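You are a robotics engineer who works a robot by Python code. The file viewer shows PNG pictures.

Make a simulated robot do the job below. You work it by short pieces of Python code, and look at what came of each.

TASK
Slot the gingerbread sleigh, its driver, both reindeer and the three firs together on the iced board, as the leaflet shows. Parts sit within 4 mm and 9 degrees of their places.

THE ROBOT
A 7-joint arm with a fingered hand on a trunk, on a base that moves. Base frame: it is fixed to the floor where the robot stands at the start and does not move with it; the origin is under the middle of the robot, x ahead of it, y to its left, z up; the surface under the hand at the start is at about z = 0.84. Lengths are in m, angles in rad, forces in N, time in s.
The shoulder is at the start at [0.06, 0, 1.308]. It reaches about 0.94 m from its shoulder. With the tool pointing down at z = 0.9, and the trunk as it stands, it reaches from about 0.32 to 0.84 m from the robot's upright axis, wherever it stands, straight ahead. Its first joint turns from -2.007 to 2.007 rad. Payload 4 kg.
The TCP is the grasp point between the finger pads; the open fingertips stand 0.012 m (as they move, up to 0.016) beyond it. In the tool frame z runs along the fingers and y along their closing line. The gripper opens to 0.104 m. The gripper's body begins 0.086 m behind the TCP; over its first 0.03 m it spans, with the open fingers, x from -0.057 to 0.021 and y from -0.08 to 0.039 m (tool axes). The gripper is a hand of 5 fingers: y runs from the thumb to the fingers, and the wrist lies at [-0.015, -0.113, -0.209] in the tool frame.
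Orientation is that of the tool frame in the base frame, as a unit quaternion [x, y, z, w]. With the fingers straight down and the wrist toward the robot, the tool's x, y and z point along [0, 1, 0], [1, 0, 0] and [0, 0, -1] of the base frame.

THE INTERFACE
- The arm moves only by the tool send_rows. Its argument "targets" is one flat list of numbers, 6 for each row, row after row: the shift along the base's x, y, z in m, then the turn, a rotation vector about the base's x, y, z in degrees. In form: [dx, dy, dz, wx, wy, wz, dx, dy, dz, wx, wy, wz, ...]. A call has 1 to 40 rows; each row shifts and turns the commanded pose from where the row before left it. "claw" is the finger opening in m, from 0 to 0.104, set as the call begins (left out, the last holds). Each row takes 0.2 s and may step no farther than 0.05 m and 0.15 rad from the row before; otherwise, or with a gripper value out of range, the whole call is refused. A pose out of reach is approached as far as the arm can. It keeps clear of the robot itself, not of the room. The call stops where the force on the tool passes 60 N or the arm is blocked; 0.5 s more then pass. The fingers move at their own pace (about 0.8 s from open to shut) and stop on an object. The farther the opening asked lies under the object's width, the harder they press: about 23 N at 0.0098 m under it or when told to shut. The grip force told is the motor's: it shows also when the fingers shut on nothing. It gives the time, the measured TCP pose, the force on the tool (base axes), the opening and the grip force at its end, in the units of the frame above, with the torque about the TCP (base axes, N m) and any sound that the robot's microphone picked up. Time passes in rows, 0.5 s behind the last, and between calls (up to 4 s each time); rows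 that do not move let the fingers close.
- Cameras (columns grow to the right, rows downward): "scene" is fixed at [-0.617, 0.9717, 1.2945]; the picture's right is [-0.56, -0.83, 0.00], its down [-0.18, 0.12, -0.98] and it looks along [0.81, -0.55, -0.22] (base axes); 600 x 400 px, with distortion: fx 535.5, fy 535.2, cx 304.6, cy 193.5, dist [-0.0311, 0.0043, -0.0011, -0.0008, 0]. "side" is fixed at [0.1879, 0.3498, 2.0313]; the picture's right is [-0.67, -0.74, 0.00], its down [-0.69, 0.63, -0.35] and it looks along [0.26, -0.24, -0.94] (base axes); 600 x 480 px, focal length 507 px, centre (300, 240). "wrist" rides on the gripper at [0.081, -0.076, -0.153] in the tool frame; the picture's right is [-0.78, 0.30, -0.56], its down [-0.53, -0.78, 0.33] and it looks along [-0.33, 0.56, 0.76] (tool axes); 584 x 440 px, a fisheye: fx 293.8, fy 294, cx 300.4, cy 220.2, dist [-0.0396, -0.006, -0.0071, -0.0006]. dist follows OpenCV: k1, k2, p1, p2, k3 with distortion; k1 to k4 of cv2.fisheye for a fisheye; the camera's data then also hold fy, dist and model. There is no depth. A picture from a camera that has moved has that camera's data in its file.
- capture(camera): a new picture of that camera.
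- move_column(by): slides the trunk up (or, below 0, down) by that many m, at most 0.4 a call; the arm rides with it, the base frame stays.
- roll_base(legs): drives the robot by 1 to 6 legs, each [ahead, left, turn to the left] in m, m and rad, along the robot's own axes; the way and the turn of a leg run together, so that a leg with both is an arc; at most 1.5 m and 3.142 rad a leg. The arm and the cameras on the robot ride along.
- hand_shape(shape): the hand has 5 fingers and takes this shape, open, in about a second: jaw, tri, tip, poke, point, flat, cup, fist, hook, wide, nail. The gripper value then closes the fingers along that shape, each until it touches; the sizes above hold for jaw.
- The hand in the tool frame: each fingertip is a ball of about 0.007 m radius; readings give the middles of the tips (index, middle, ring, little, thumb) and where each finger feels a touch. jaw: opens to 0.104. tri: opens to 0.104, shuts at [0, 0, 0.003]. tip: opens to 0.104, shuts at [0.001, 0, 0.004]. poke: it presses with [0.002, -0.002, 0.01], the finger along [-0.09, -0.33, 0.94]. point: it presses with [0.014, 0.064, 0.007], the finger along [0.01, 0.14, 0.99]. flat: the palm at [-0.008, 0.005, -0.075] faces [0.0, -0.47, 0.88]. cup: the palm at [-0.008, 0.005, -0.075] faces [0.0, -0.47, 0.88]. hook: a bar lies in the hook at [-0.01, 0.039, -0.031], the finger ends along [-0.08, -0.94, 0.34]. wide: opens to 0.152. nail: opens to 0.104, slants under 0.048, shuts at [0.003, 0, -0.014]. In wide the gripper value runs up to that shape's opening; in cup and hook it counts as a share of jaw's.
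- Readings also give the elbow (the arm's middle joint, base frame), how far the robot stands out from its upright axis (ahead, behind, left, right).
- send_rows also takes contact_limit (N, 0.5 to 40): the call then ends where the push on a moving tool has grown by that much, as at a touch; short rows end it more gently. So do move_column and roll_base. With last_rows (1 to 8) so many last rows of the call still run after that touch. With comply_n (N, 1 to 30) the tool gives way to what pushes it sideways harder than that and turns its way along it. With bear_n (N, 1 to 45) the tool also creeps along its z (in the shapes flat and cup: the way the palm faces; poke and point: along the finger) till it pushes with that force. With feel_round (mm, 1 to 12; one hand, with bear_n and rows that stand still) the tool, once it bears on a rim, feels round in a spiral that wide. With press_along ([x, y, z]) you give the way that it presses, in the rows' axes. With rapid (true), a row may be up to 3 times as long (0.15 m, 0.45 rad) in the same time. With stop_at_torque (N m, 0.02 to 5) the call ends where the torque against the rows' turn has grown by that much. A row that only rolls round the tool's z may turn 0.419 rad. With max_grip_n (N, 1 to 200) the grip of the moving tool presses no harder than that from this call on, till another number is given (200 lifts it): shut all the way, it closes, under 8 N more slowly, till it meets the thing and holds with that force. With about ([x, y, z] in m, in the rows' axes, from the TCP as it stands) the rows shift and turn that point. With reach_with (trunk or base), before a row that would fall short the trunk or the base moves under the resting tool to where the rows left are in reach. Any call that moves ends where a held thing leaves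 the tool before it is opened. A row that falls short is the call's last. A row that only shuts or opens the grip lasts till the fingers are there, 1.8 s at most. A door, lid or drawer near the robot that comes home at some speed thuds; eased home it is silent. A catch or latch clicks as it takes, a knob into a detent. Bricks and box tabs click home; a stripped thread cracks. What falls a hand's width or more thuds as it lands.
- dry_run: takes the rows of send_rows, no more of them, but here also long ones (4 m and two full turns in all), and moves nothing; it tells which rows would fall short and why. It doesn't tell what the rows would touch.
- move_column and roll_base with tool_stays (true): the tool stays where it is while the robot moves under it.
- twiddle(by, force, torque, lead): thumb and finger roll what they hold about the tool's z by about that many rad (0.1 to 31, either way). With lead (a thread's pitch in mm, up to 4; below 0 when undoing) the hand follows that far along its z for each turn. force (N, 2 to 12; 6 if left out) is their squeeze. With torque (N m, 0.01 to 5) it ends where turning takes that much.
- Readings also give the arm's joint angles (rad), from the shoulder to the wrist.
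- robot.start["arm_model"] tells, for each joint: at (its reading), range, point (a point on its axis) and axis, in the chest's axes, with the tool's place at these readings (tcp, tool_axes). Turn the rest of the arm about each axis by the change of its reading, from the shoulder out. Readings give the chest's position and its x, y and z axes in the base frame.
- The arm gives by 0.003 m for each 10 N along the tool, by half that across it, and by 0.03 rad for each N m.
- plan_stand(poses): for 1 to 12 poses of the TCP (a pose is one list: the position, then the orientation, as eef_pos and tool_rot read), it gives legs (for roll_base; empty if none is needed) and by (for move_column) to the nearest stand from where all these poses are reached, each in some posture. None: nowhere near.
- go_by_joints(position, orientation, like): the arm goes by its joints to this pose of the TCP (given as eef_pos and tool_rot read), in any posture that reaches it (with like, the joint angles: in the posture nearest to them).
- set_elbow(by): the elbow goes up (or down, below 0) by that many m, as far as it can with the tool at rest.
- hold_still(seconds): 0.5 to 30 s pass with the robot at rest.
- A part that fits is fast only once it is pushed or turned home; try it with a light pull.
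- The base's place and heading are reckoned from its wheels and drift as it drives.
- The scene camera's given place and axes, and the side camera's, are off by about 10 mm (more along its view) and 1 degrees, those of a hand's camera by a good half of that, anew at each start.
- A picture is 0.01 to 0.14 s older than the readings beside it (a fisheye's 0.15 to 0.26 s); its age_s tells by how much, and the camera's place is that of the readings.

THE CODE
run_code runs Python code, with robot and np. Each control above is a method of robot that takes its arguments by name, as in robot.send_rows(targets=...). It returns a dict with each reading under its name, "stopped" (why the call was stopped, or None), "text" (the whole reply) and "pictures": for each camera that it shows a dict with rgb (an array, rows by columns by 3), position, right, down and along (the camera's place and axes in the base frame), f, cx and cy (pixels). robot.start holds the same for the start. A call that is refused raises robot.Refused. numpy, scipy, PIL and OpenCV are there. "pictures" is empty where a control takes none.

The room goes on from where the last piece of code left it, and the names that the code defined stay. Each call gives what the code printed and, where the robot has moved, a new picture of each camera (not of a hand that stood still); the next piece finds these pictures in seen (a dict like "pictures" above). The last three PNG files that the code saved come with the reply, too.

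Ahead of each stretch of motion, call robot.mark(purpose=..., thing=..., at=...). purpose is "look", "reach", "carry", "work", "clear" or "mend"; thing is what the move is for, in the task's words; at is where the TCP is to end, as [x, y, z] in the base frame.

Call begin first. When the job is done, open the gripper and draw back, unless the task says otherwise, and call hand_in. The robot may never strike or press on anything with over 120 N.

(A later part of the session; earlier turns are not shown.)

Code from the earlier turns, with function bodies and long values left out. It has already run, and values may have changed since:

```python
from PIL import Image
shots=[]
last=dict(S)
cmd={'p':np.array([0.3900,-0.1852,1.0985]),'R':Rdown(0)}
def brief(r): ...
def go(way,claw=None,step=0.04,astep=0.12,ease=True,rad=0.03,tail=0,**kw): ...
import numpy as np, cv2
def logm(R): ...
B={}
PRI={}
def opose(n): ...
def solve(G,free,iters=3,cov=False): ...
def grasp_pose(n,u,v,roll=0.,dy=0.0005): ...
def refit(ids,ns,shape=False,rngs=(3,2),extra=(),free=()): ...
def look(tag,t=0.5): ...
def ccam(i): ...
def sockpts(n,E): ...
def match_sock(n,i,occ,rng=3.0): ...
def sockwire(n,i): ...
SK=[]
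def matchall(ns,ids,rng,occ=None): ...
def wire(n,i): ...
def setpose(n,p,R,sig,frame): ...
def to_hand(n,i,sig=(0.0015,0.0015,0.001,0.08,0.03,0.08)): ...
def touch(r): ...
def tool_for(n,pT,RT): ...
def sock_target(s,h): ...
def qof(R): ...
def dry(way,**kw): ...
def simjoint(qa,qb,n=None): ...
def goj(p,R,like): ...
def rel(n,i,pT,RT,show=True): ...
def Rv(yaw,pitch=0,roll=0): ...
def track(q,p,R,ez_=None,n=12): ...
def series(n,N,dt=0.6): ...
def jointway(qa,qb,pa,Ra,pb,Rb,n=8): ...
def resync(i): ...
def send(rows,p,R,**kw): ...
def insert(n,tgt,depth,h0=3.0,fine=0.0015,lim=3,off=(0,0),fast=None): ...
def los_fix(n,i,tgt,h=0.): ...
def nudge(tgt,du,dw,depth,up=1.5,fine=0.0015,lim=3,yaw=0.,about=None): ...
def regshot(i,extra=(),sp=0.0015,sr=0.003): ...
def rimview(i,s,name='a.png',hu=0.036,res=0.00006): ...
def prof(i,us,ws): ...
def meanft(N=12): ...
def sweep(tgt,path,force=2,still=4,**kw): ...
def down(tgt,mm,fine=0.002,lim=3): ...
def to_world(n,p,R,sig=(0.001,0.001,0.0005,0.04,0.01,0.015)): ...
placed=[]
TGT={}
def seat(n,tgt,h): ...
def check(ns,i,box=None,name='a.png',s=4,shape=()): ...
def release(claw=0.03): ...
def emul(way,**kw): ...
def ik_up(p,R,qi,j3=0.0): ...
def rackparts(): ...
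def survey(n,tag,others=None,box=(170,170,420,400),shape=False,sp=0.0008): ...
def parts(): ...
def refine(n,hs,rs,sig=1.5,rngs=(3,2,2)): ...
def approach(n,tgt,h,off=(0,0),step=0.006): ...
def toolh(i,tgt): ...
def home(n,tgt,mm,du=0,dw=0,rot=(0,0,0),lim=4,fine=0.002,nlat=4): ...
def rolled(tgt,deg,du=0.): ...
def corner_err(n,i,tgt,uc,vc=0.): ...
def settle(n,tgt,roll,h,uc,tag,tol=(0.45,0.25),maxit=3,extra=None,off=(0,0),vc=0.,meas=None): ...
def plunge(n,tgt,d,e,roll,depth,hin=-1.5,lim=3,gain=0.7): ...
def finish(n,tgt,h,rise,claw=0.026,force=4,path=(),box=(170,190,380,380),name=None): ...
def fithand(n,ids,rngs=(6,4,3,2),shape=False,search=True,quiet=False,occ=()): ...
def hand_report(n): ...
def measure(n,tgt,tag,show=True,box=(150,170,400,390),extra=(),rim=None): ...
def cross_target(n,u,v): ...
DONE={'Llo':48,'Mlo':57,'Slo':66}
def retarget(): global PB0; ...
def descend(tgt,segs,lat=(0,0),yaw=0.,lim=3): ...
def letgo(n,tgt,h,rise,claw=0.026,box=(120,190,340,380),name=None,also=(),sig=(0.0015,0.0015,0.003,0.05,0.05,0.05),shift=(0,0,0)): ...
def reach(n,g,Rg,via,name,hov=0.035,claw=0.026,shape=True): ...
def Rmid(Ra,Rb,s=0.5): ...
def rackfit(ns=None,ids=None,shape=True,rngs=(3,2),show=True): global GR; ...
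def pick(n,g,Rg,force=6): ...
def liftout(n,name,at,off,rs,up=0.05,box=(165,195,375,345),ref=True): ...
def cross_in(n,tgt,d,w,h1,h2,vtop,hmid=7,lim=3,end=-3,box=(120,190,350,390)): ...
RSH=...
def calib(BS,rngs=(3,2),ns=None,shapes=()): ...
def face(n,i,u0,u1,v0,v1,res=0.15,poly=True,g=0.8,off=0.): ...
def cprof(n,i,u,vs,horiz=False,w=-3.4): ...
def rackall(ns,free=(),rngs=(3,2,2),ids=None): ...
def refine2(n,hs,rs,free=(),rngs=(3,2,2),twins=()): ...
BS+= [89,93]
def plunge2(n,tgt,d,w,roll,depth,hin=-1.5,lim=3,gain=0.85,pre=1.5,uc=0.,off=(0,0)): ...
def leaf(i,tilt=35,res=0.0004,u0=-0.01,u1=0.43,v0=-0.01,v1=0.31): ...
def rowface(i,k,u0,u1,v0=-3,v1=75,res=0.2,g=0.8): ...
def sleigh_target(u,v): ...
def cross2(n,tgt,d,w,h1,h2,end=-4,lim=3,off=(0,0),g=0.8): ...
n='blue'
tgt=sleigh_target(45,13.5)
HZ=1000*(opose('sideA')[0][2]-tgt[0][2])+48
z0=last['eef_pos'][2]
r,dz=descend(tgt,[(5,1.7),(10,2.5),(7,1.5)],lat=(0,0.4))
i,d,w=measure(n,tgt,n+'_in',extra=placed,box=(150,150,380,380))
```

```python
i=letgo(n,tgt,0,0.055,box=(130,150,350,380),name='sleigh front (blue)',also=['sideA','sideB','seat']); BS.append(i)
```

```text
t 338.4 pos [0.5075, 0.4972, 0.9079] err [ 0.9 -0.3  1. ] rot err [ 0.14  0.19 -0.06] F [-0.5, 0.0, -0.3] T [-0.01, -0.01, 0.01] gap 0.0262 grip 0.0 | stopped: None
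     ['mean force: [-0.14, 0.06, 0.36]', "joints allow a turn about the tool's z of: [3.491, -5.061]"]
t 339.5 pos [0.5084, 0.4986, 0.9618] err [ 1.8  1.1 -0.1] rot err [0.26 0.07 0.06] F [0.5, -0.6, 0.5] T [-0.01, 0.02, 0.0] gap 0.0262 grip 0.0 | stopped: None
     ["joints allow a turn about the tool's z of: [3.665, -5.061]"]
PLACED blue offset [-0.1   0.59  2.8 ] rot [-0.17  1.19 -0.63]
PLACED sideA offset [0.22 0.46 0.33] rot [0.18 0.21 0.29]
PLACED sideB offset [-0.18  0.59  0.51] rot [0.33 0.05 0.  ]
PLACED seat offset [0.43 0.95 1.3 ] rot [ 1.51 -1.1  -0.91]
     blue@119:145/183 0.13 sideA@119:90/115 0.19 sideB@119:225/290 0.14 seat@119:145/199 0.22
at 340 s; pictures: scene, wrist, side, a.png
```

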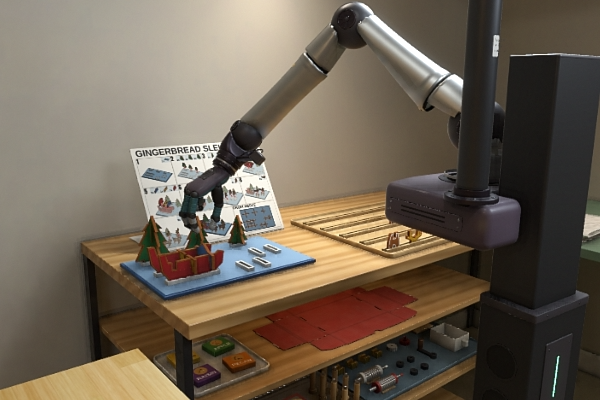

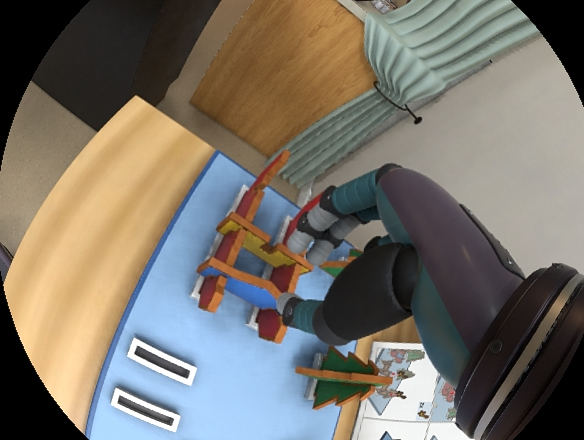

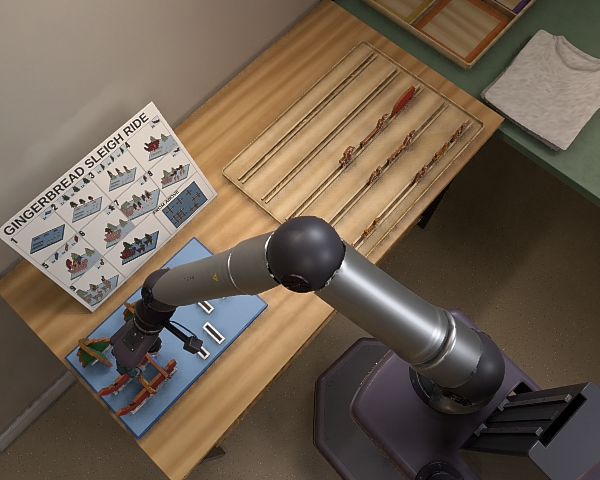

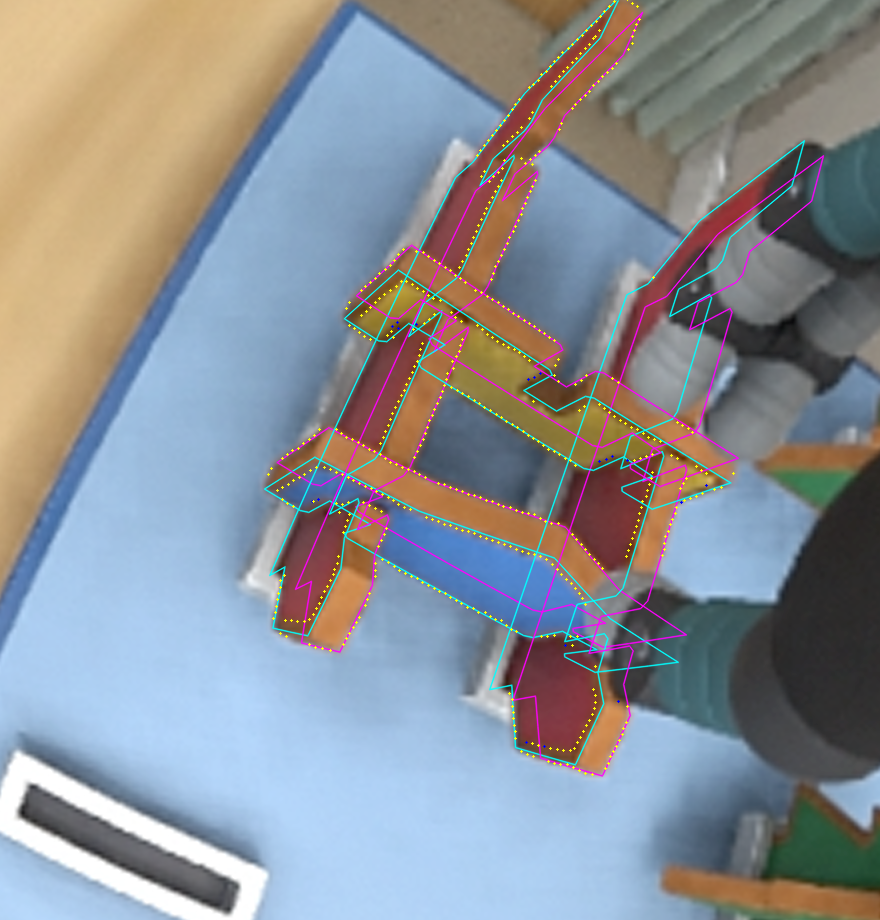

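```python
n='back'; R0=cmd['R'].copy(); tgt=sleigh_target(-45,15.3)
for roll in(0,12):
    g,Rg=grasp_pose(n,0,50,roll=roll); p,R=opose(n); pin=(p-g)@Rg; Rin=Rg.T@R; A=tgt[1]@Rin.T; a=tgt[0]-A@pin
    via=[(np.array([0.505,0.44,0.985]),Rmid(R0,Rg,0.08)),(np.array([0.55,0.05,1.0]),Rmid(R0,Rg,0.7)),(np.array([0.60,-0.3,0.99]),Rg)]
    way=via+[(g+[0,0.004,0.06],Rg),(g+[0,0,0.035],Rg),(g,Rg)]
    print('roll',roll); emul(way,rad=0.05); dry(way,rad=0.05)
    way2=way+[(g+[0,0,0.05],Rg),(g+[-0.01,0.04,0.1],Rg),(np.array([0.55,0.1,1.02]),Rmid(Rg,A,0.5)),(a+[0.005,-0.1,0.1],A),(a+[0,0,0.08],A),(a,A)]
    emul(way2,rad=0.05); dry(way2,rad=0.05,step=0.08,astep=0.2)
```

```text
roll 0
emul end [ 0.89  1.7  -0.29  0.03 -2.25 -1.1   1.95] lo [-0.4  0.6 -0.3  0.  -2.3 -1.1  1.1] hi [ 0.9  1.7  0.3  2.  -1.9 -0.4  2. ]
dry: every row is in reach
emul end [-0.61  1.14  0.19  1.13 -2.51 -0.6   1.68] lo [-0.6  0.6 -0.3  0.  -2.5 -1.1  1.1] hi [ 0.9  1.7  0.3  2.  -1.9 -0.4  2. ]
dry: every row is in reach
roll 12
emul end [ 0.79  1.42 -0.23  0.62 -2.18 -0.73  1.59] lo [-0.4  0.6 -0.2  0.6 -2.3 -0.8  1. ] hi [ 0.8  1.4  0.4  2.  -1.8 -0.2  1.6]
dry: every row is in reach
emul end [-0.64  1.06  0.2   1.31 -2.4  -0.33  1.47] lo [-0.7  0.5 -0.2  0.6 -2.4 -0.8  0.9] hi [ 0.8  1.4  0.4  2.  -1.8 -0.2  1.6]
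dry: every row is in reach
at 340 s; pictures: scene, wrist, side
```

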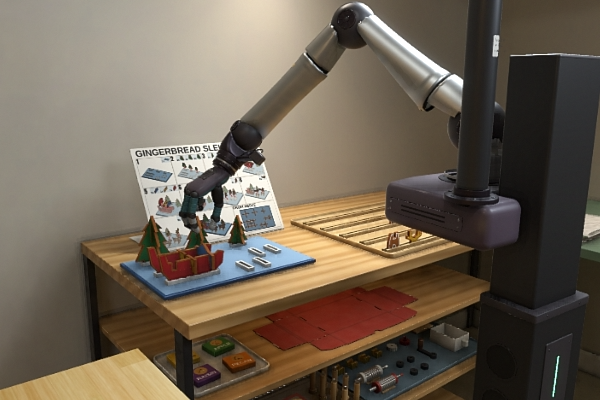

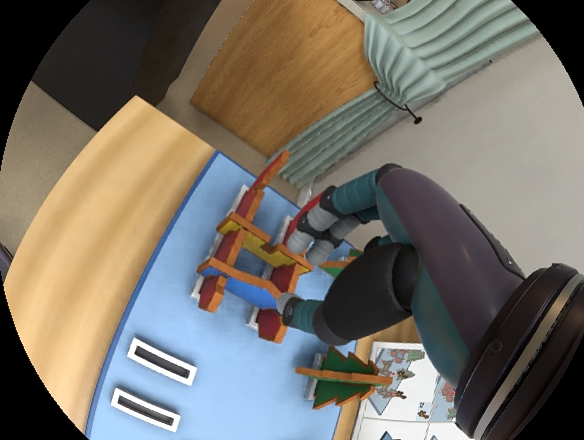

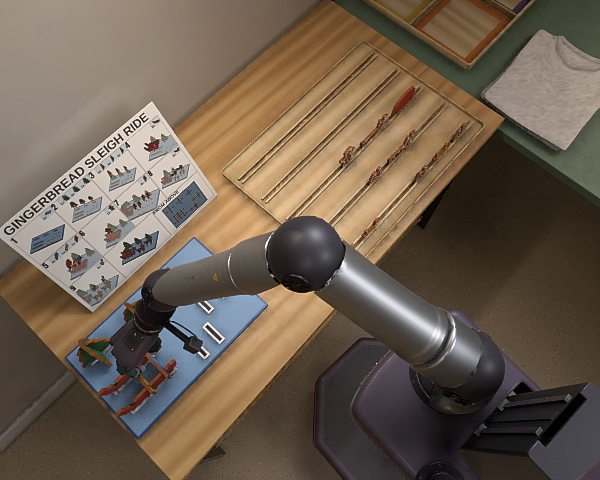

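```python
i=reach(n,g,Rg,via,'sleigh back (red)',shape=True); print(i)
```

```text
emul end [ 0.79  1.42 -0.23  0.62 -2.18 -0.73  1.59] lo [-0.4  0.6 -0.2  0.6 -2.3 -0.8  1. ] hi [ 0.8  1.4  0.4  2.  -1.8 -0.2  1.6]
dry: every row is in reach
t 346.3 pos [0.6266, -0.426, 0.936] err [ 1.4 -2.8  1.2] rot err [-0.1  -0.18 -0.33] F [0.0, 0.7, 0.4] T [0.02, 0.0, -0.02] gap 0.0262 grip 0.0 | stopped: None
     ["joints allow a turn about the tool's z of: [1.047, -0.349]"]
[0.778, 1.339, -0.241, 0.684, -2.18, -0.744, 1.599]
back@120:163/194 0.11 [ 0.4 -0.3 -0.6 -0.1 -0.9  1. ]
back [ 0.6255 -0.424   0.8459] [0.7  0.01 0.42]
[[24.0, -0.0], [25.5, 2.0], [25.4, 14.3], [34.6, 14.5], [34.6, 2.0], [36.0, 0.0], [45.4, -0.0], [45.4, 42.8], [33.6, 60.7], [-0.0, 68.3]]
120
at 347 s; pictures: scene, wrist, side, a.png
```

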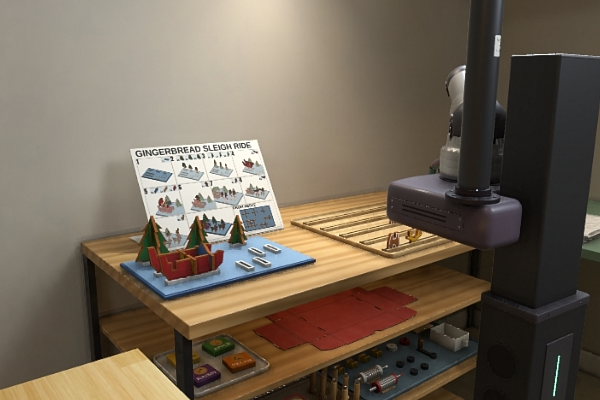

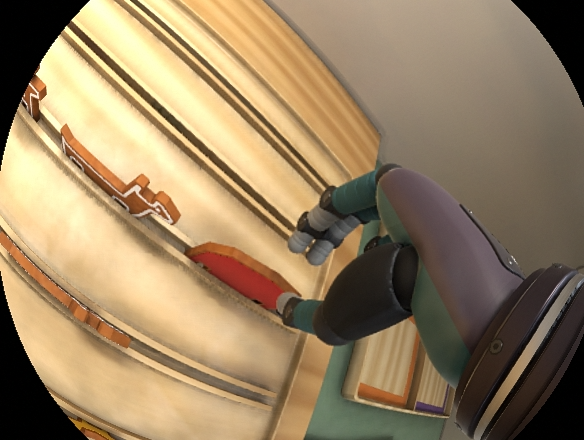

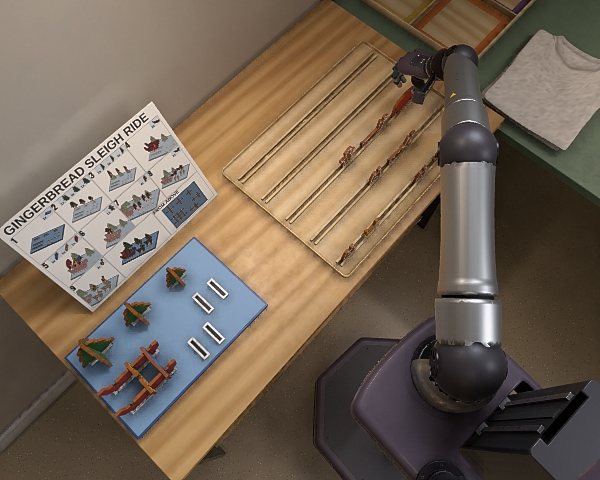

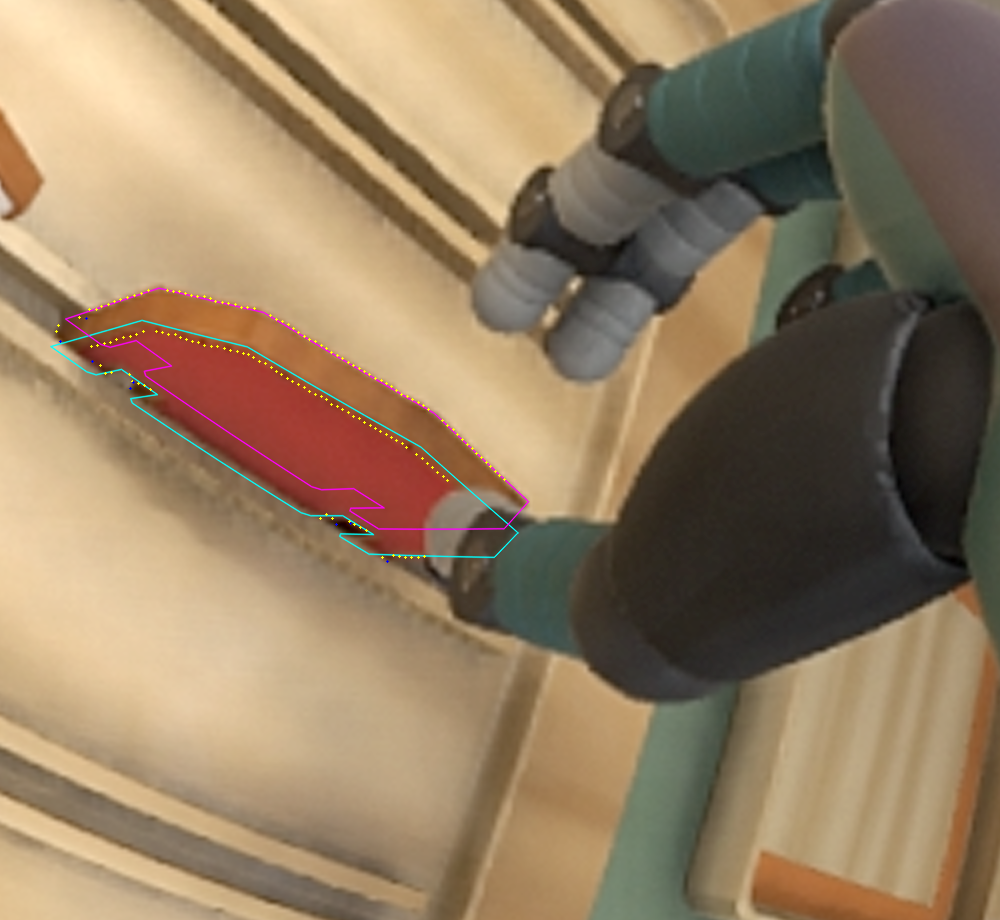

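```python
RSH.append(120)
g,Rg=grasp_pose(n,0,50,roll=12)
i=pick(n,g,Rg); print(i,touch(last))
if i: i=liftout(n,'sleigh back (red)',a,[-0.012,0.035,0.105],None,up=0.075,box=(160,205,350,345),ref=False)
```

```text
t 348.2 pos [0.6251, -0.4216, 0.9022] err [-0.1  1.7  2.4] rot err [-0.01 -0.26 -0.32] F [0.4, -0.3, -0.1] T [0.0, 0.05, 0.0] gap 0.0262 grip 0.0 | stopped: None
     ["joints allow a turn about the tool's z of: [0.873, -0.349]"]
t 349.6 pos [0.6251, -0.4219, 0.9019] err [-0.1  1.4  2.1] rot err [-0.1  -0.18 -0.33] F [0.5, -0.5, 1.1] T [-0.03, 0.01, 0.03] gap 0.0027 grip 5.4 | stopped: None
     ['mean force: [0.09, 0.03, 0.03]', 'touch: [[0.0091, 0.0021, 0.0042], [-0.0078, 0.0022, 0.0049], -, -, [0.0002, -0.005, 0.0033]]', "joints allow a turn about the tool's z of: [0.873, -0.349]"]
back in tool [ 9.   0.5 55.2] turned [0. 0. 0.] pinch at [-1.9 -0.4 52. ]
121 ['touch: [[0.0089, 0.0011, 0.004], [-0.0081, 0.0015, 0.0036], -, -, [0.0001, -0.0059, 0.0035]]']
t 351.9 pos [0.6109, -0.3872, 1.0059] err [-1.7 -0.8 -0.9] rot err [-0.12 -0.11 -0.02] F [-0.3, -0.4, 0.0] T [0.0, 0.01, 0.0] gap 0.0027 grip 5.8 | stopped: None
     ['touch: [[0.0093, 0.0014, 0.0037], [-0.0082, 0.0011, 0.0045], -, -, [0.0002, -0.0065, 0.0029]]', "joints allow a turn about the tool's z of: [1.222, -0.698]"]
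back in tool [11.4 -1.8 53.6] turned [ 0.1  2.6 -1.7] pinch at [-1.5  1.8 50.9]
    back@122:215/291 0.14
['touch: [[0.0101, 0.0018, 0.0042], [-0.0081, 0.0018, 0.0048], -, -, [-0.0003, -0.0057, 0.0032]]']
at 352 s; pictures: scene, wrist, side, a.png
```

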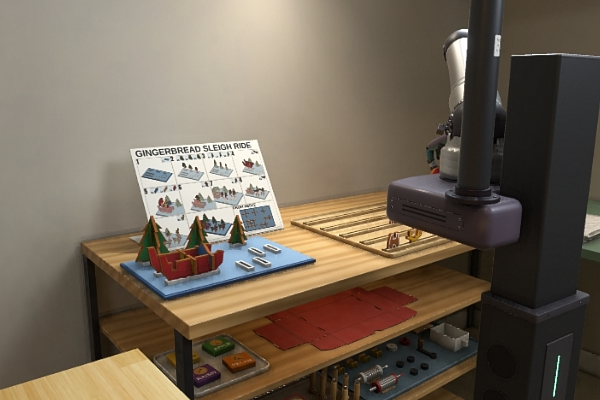

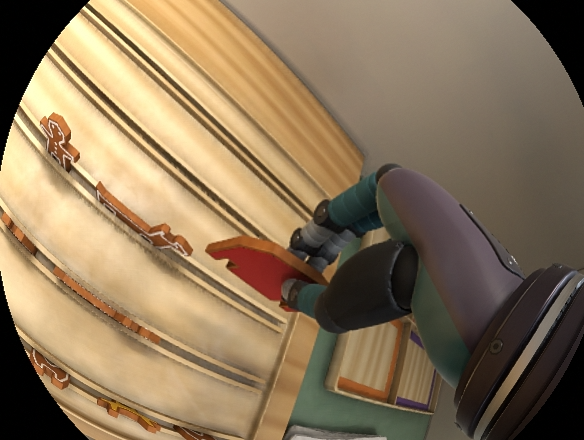

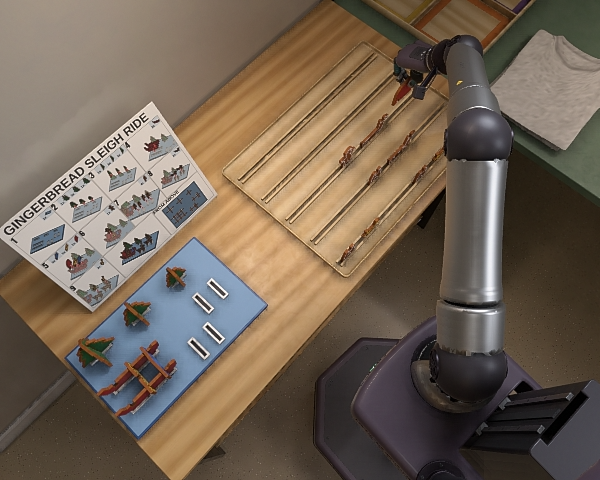

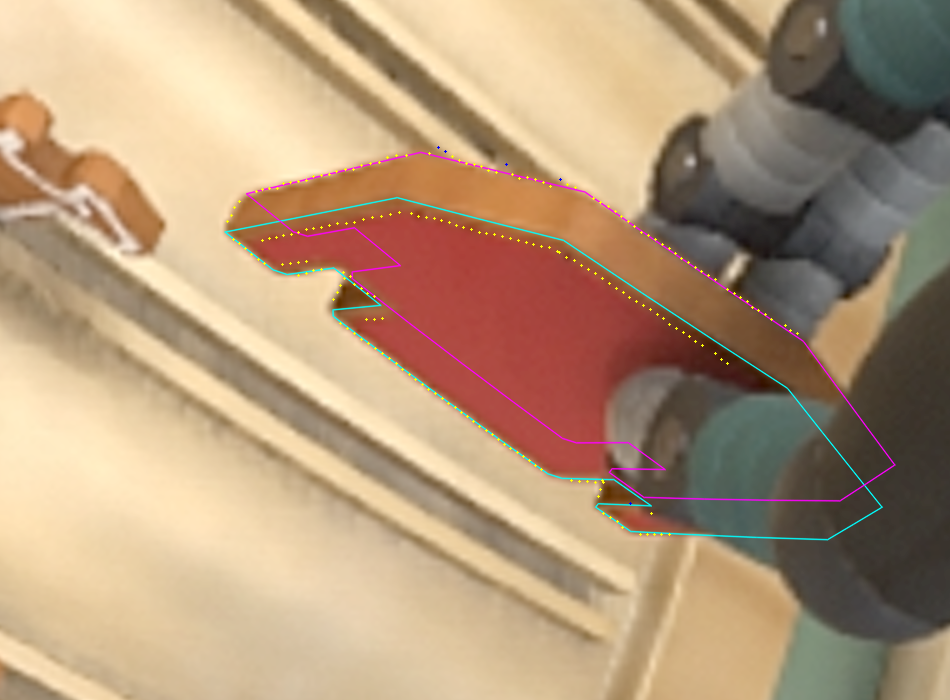

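```python
G=refine2(n,[122],[82,84,120])
HZ=1000*(opose('sideA')[0][2]-tgt[0][2])+48
a,A=tool_for(n,tgt[0]+tgt[1]@np.array([0,-0.001,(HZ+8)/1000]),tgt[1])
way=[(np.array([0.54,0.08,1.02]),Rmid(cmd['R'],A,0.55)),(a+[0.008,-0.12,0.045],A),(a+[0,0,0.035],A),(a,A)]
emul(way,rad=0.04)
if dry(way,rad=0.04):
    r=go(way,rad=0.04); print(r['joint angles'])
    i,d,w=measure(n,tgt,n+'_hover',extra=placed,box=(120,170,350,400))
```

```text
back_122@122:215/293 0.14 back_r@82:122/139 0.12 back_r@84:91/109 0.15 back_r@120:159/189 0.10
[[24.0, 0.0], [25.7, 1.9], [25.4, 14.9], [34.5, 15.1], [34.6, 2.0], [35.8, -0.0], [45.3, -0.0], [45.3, 42.8], [33.3, 60.6], [0.0, 68.3]] {}
back in tool [11.5 -1.9 53.3] turned [ 0.1  2.5 -1.8] pinch at [-1.2  2.  50.6]
emul end [-0.68  0.97  0.15  1.35 -2.37 -0.36  1.44] lo [-0.7  0.5 -0.2  1.  -2.4 -0.7  0.8] hi [ 0.7  1.1  0.4  2.  -2.  -0.3  1.6]
dry: every row is in reach
t 359.0 pos [0.4978, 0.5889, 0.9635] err [ 0.5  0.5 -1.5] rot err [-0.21 -0.06  0.18] F [0.0, 0.2, -1.0] T [-0.03, -0.01, 0.0] gap 0.0028 grip 6.0 | stopped: None
     ['touch: [[0.0099, 0.002, 0.0041], [-0.0085, 0.0006, 0.0037], -, -, [-0.0003, -0.0048, 0.0028]]', "joints allow a turn about the tool's z of: [3.142, -1.396]"]
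[-0.689, 0.972, 0.14, 1.342, -2.356, -0.36, 1.438]
back in tool [10.7 -2.8 54.2] turned [-1.8  2.  -3.9] pinch at [-1.9  1.1 51.4]
    back@123:233/306 0.18
    board fit 1306 0.27 [-0.7  0.5  0.1  0.7 -2.4  2.8] tool [-2.6   2.95 94.12]
REL back offset u,w,v mm [ 0.76 -0.54 38.99] rot deg [-2.01 -0.59 -1.86]
at 360 s; pictures: scene, wrist, side, a.png
```

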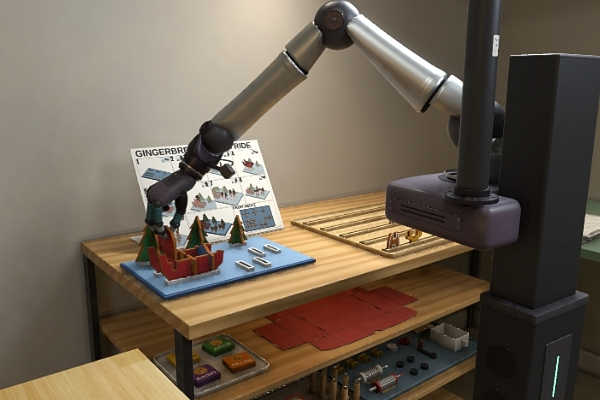

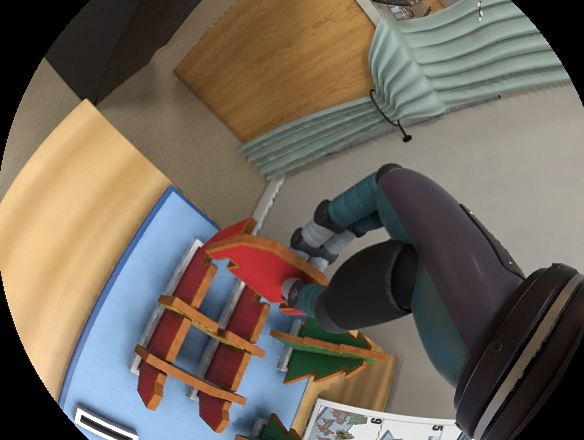

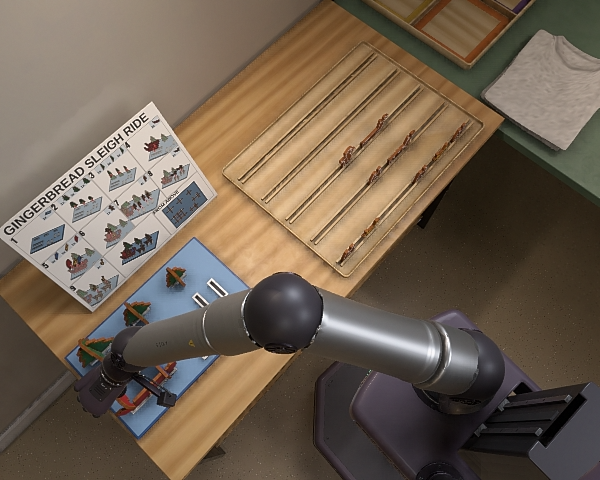

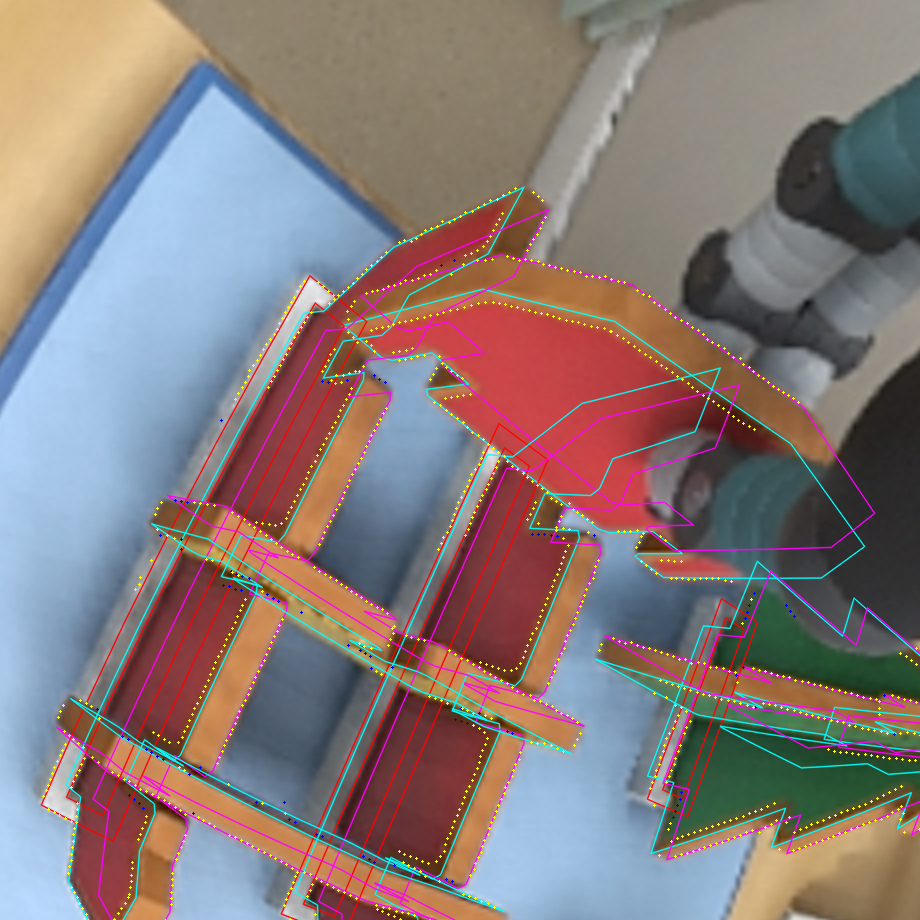

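```python
def lap(n,tgt,d,w,h1,h2,vtop,end=-4,box=(120,170,350,400),off=(0,0),lim=3,gap=3.5,meas=None):
    """h1: height where the parts begin to overlap; h2: where the slots' ends engage; vtop: depth of the held part's slot"""
    meas=meas or measure
    L0=max(d[2]-h1-1.5,1); segs=[(L0,L0/2+1e-6),(5.5,1.9),(d[2]-L0-5.5-h2-gap,3.5)]
    e=d[1]-np.radians(w[0])*vtop*0.5
    r,dz=descend(tgt,[s for s in segs if s[0]>0.3],lat=(-0.7*(d[0]-off[0]),-0.7*(e-off[1])),yaw=-0.9*w[2] if abs(w[2])>0.8 else 0,lim=lim)
    i,d,w=meas(n,tgt,n+'_mid',extra=placed,show=r['stopped'] is not None,box=box)
    if r['stopped']: return r,d,w
    e=corner_err(n,i,tgt,0,vtop); print('   slot top',e.round(2))
    r,dz=descend(tgt,[(d[2]-h2+4,1.8),(h2-4-4,2.8),(4-end,1.5)],lat=(-0.7*(d[0]-off[0]),-0.7*(e[1]-off[1])),yaw=-0.9*w[2] if abs(w[2])>0.8 else 0,lim=lim)
    i,d,w=meas(n,tgt,n+'_in',extra=placed,box=box); brief(last); return r,d,w
r,d,w=lap(n,tgt,d,w,HZ,HZ-15,15)
```

```text
t 361.6 pos [0.4971, 0.5893, 0.9454] err [ 0.8 -0.7 -0.8] rot err [-0.13  0.14 -0.14] F [0.4, 0.3, 0.2] T [0.03, 0.01, -0.01] gap 0.0028 grip 6.0 | stopped: None
     ['touch: [[0.0092, 0.0019, 0.0029], [-0.0087, 0.0, 0.0037], -, -, [0.0004, -0.005, 0.0027]]', "joints allow a turn about the tool's z of: [3.142, -1.396]"]
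   went down 18.1
back in tool [10.5 -1.7 54.9] turned [-1.   1.8 -4. ] pinch at [-2.   0.7 51.9]
    back@124:212/275 0.17
    board fit 1317 0.25 [-1.1 -0.  -0.1  1.1 -1.   2.3] tool [-4.45  2.42 75.87]
REL back offset u,w,v mm [-0.76  0.08 20.16] rot deg [-1.22 -0.72 -0.41]
   slot top [-0.94  0.4  35.16]
t 365.7 pos [0.4963, 0.5885, 0.9252] err [0. 0. 0.] rot err [-0.11  0.1  -0.03] F [0.5, 0.8, 1.7] T [-0.01, -0.01, 0.01] gap 0.003 grip 6.1 | stopped: stopped in row 14: the force on the tool changed by as much as was asked; the commanded pose now lies on the row's line, as far along as the tool got
     ['touch: [[0.0091, 0.0018, 0.004], [-0.0079, 0.0018, 0.0034], -, -, [0.0001, -0.0043, 0.0027]]', "joints allow a turn about the tool's z of: [3.142, -1.396]", "stopped in row 14: the force on the tool changed by as much as was asked; the commanded pose now lies on the row's line, as far along as the tool got"]
   went down 20.1
back in tool [10.8 -3.  54. ] turned [-2.3  2.5 -3.1] pinch at [-2.   0.8 51.2]
    back@125:185/218 0.16
    board fit 1333 0.28 [ 0.2  0.8 -1.2  3.8 -0.6 -0.5] tool [-3.45  3.16 54.4 ]
REL back offset u,w,v mm [-0.26 -0.33 -0.55] rot deg [-2.43 -0.12  0.41]
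t 366.2 pos [0.4963, 0.5884, 0.9253] err [ 0.4 -1.6  0.7] rot err [-0.26  0.08  0.03] F [0.9, 0.3, 1.3] T [0.01, 0.01, 0.01] gap 0.003 grip 5.6 | stopped: None
     ['mean force: [0.56, 0.12, 1.72]', 'touch: [[0.0084, 0.0012, 0.0045], [-0.0085, 0.0018, 0.0044], -, -, [0.0003, -0.0049, 0.0028]]']
at 366 s; pictures: scene, wrist, side, a.png
```

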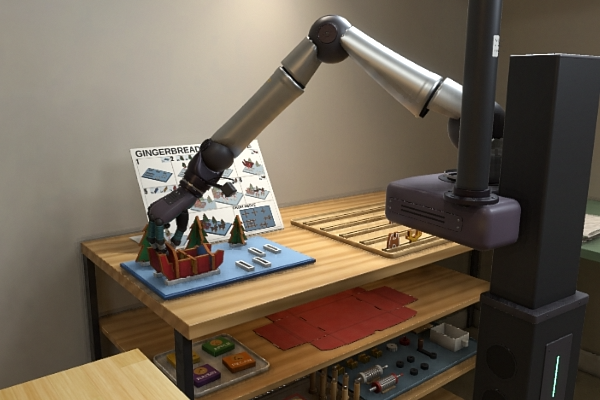

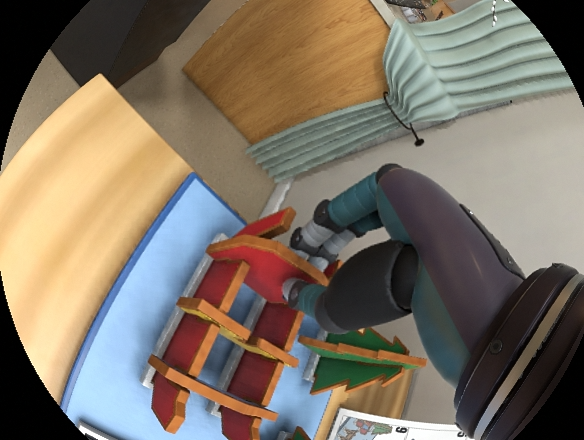

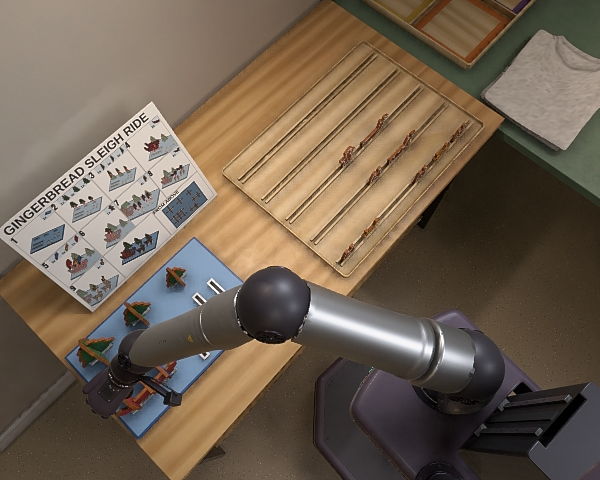

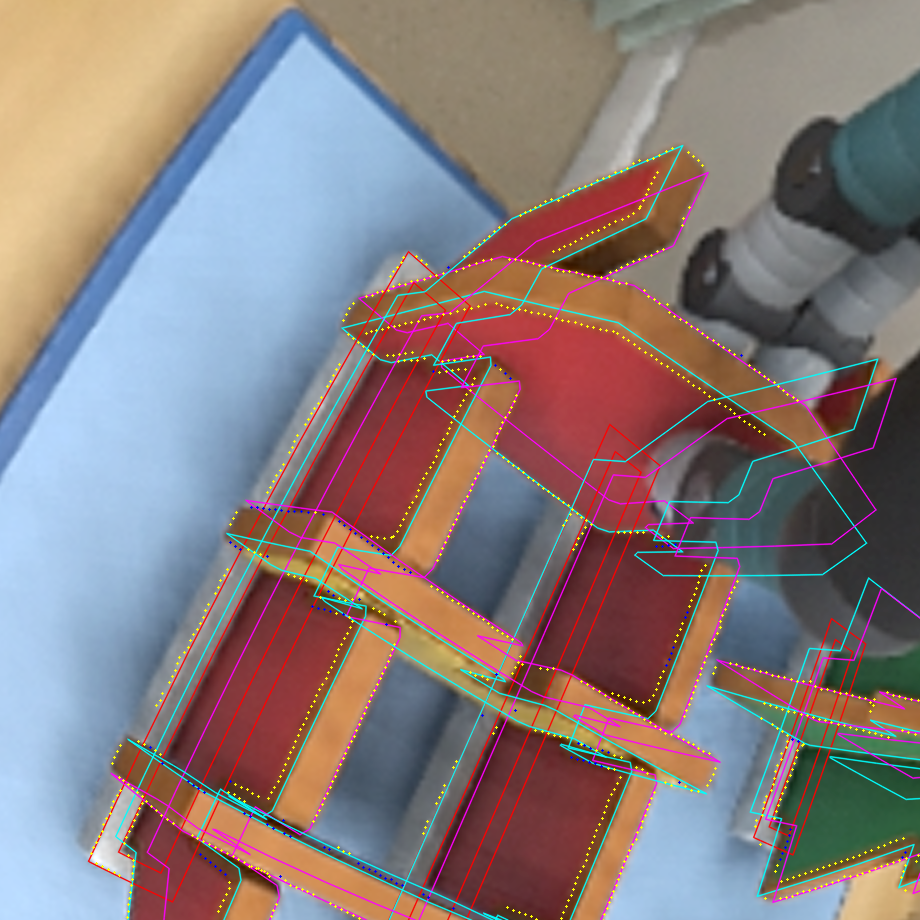

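```python
i=letgo(n,tgt,0,0.05,box=(110,170,340,420),name='sleigh back (red)',also=['sideA','sideB','seat','blue']); BS.append(i)
```

```text
t 367.8 pos [0.4962, 0.5884, 0.9249] err [ 0.3 -1.6  0.3] rot err [-0.26  0.08  0.03] F [0.4, -0.1, 0.8] T [-0.02, -0.04, 0.01] gap 0.0272 grip 0.2 | stopped: None
     ['mean force: [0.12, -0.03, 0.51]', "joints allow a turn about the tool's z of: [3.142, -1.396]"]
t 368.9 pos [0.497, 0.5894, 0.9743] err [ 1.1 -0.6 -0.3] rot err [-0.26  0.08  0.03] F [-0.6, 0.2, 0.2] T [-0.01, -0.02, -0.01] gap 0.0272 grip 0.0 | stopped: None
     ["joints allow a turn about the tool's z of: [3.142, -1.396]"]
PLACED back offset [-0.87 -0.27  0.84] rot [ 0.03 -0.4   0.55]
PLACED sideA offset [-0.01 -0.11  0.86] rot [-0.41 -0.25  0.06]
PLACED sideB offset [0.19 0.42 0.25] rot [-0.01 -0.73 -0.03]
PLACED seat offset [0.14 1.75 1.52] rot [ 3.59 -0.11 -0.01]
PLACED blue offset [-0.22  0.37  4.31] rot [-0.28 -0.73 -0.85]
     back@126:176/219 0.16 sideA@126:254/278 0.21 sideB@126:265/315 0.12 seat@126:108/114 0.19 blue@126:118/118 0.24
at 369 s; pictures: scene, wrist, side, a.png
```

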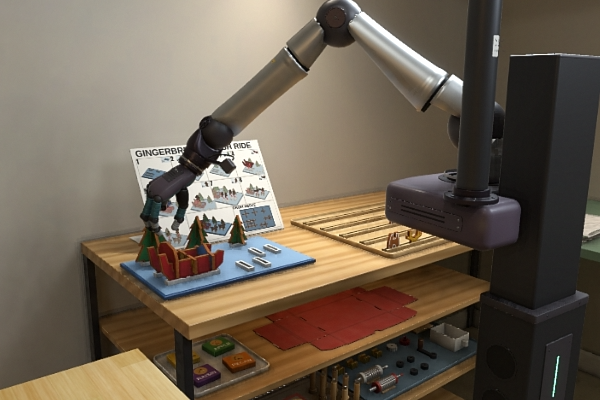

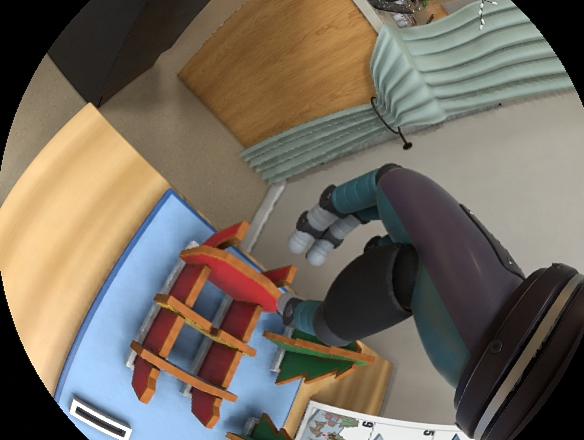

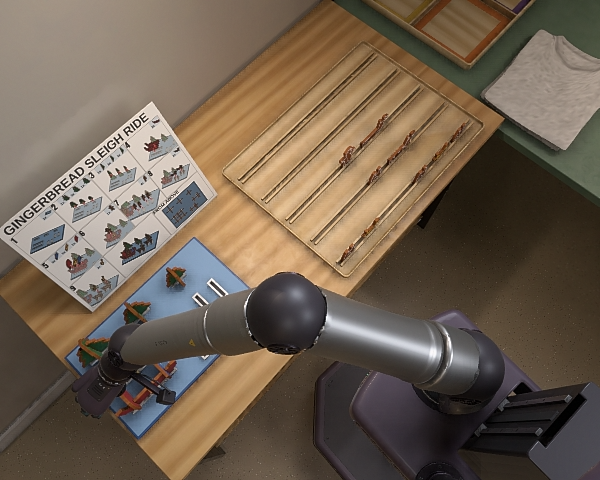

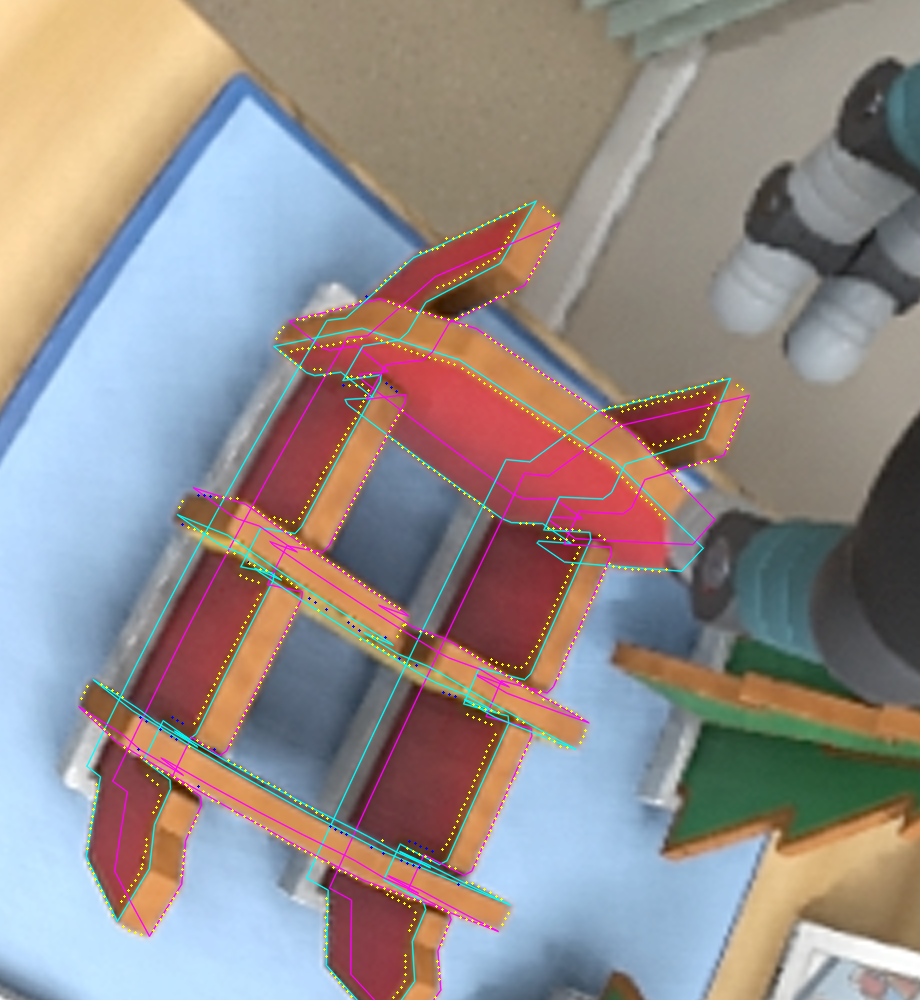

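```python
for m in('seat','blue','back'): PRI['po:'+m][1][3]=0.012
def multi(ns,ids,shapes=(),rngs=(3,2)):
    for rng in rngs:
        G=[]
        for i in ids:
            vis_=[m for m in placed if DONE.get(m,1e9)<=i]; G+=matchall(SK+vis_,[i],rng,occ=SK+vis_)
        solve(G,['shot%d'%i for i in ids]+['po:'+m for m in ns]+['sh:'+x for x in shapes],3)
    for m in ns: p,R=opose(m); pT,RT=TGT[m]; print('  ',m,((p-pT)@RT*1000).round(2),np.degrees(logm(RT.T@R)).round(2),'z',p[2].round(4))
    return G
G=multi(['sideA','sideB','seat','blue','back'],[111,119,126])
for x in('man','body','leg'): print(x,B['sh:'+x].reshape(-1,2).round(1).tolist())
Image.fromarray(np.hstack([face('man',i,-35,35,-3,90,res=0.17) for i in(106,84,0)])).save('a.png')
Image.fromarray(np.vstack([np.hstack([face('bodyA',i,-55,65,-3,75,res=0.2) for i in ii]) for ii in((84,120),(0,82))])).save('b.png')
Image.fromarray(np.vstack([np.hstack([face(m,i,-35,35,-3,62,res=0.17) for m,i in ii]) for ii in((('leg1',106),('leg1',107),('leg2',0)),(('ant1',106),('ant1',107),('ant1',108)))])).save('c.png')
```

```text
sideA [ 0.37 -0.13  1.21] [ 0.2  -0.1   0.03] z 0.8555
   sideB [0.55 0.46 0.34] [ 0.25 -1.05 -0.31] z 0.8548
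   seat [-0.38  0.13  2.18] [ 1.18 -0.22 -0.26] z 0.8709
   blue [-0.16  0.27  3.63] [-0.14  0.6  -0.82] z 0.8716
   back [-0.9  -0.38  0.65] [ 0.07 -0.5   0.57] z 0.8708
man [[4.6, 14.0], [4.6, 2.0], [6.0, 0.0], [18.0, 0.0], [15.0, 38.0], [25.0, 40.0], [29.0, 48.0], [9.0, 51.0], [14.0, 62.0], [12.0, 73.0], [0.0, 79.0]]
body [[-30.0, 0.0], [-28.6, 2.0], [-28.6, 12.0], [-19.4, 12.0], [-19.4, 2.0], [-18.0, 0.0], [18.0, 0.0], [19.4, 2.0], [19.4, 12.0], [28.6, 12.0], [28.6, 2.0], [30.0, 0.0], [39.0, 0.0], [44.0, 20.0], [45.0, 39.0], [59.0, 39.0], [62.0, 45.0], [48.0, 57.0], [40.5, 58.0], [39.5, 56.0], [39.5, 47.0], [30.5, 47.0], [30.5, 56.0], [29.0, 58.0], [23.0, 58.0], [20.0, 27.0], [-37.0, 27.0], [-45.0, 33.0], [-42.0, 0.0]]
leg [[0.0, 17.0], [9.0, 0.0], [22.0, 0.0], [21.0, 27.0], [15.0, 51.0], [6.0, 51.0], [4.6, 49.0], [4.6, 36.0]]
at 369 s; pictures: a.png, b.png, c.png
```

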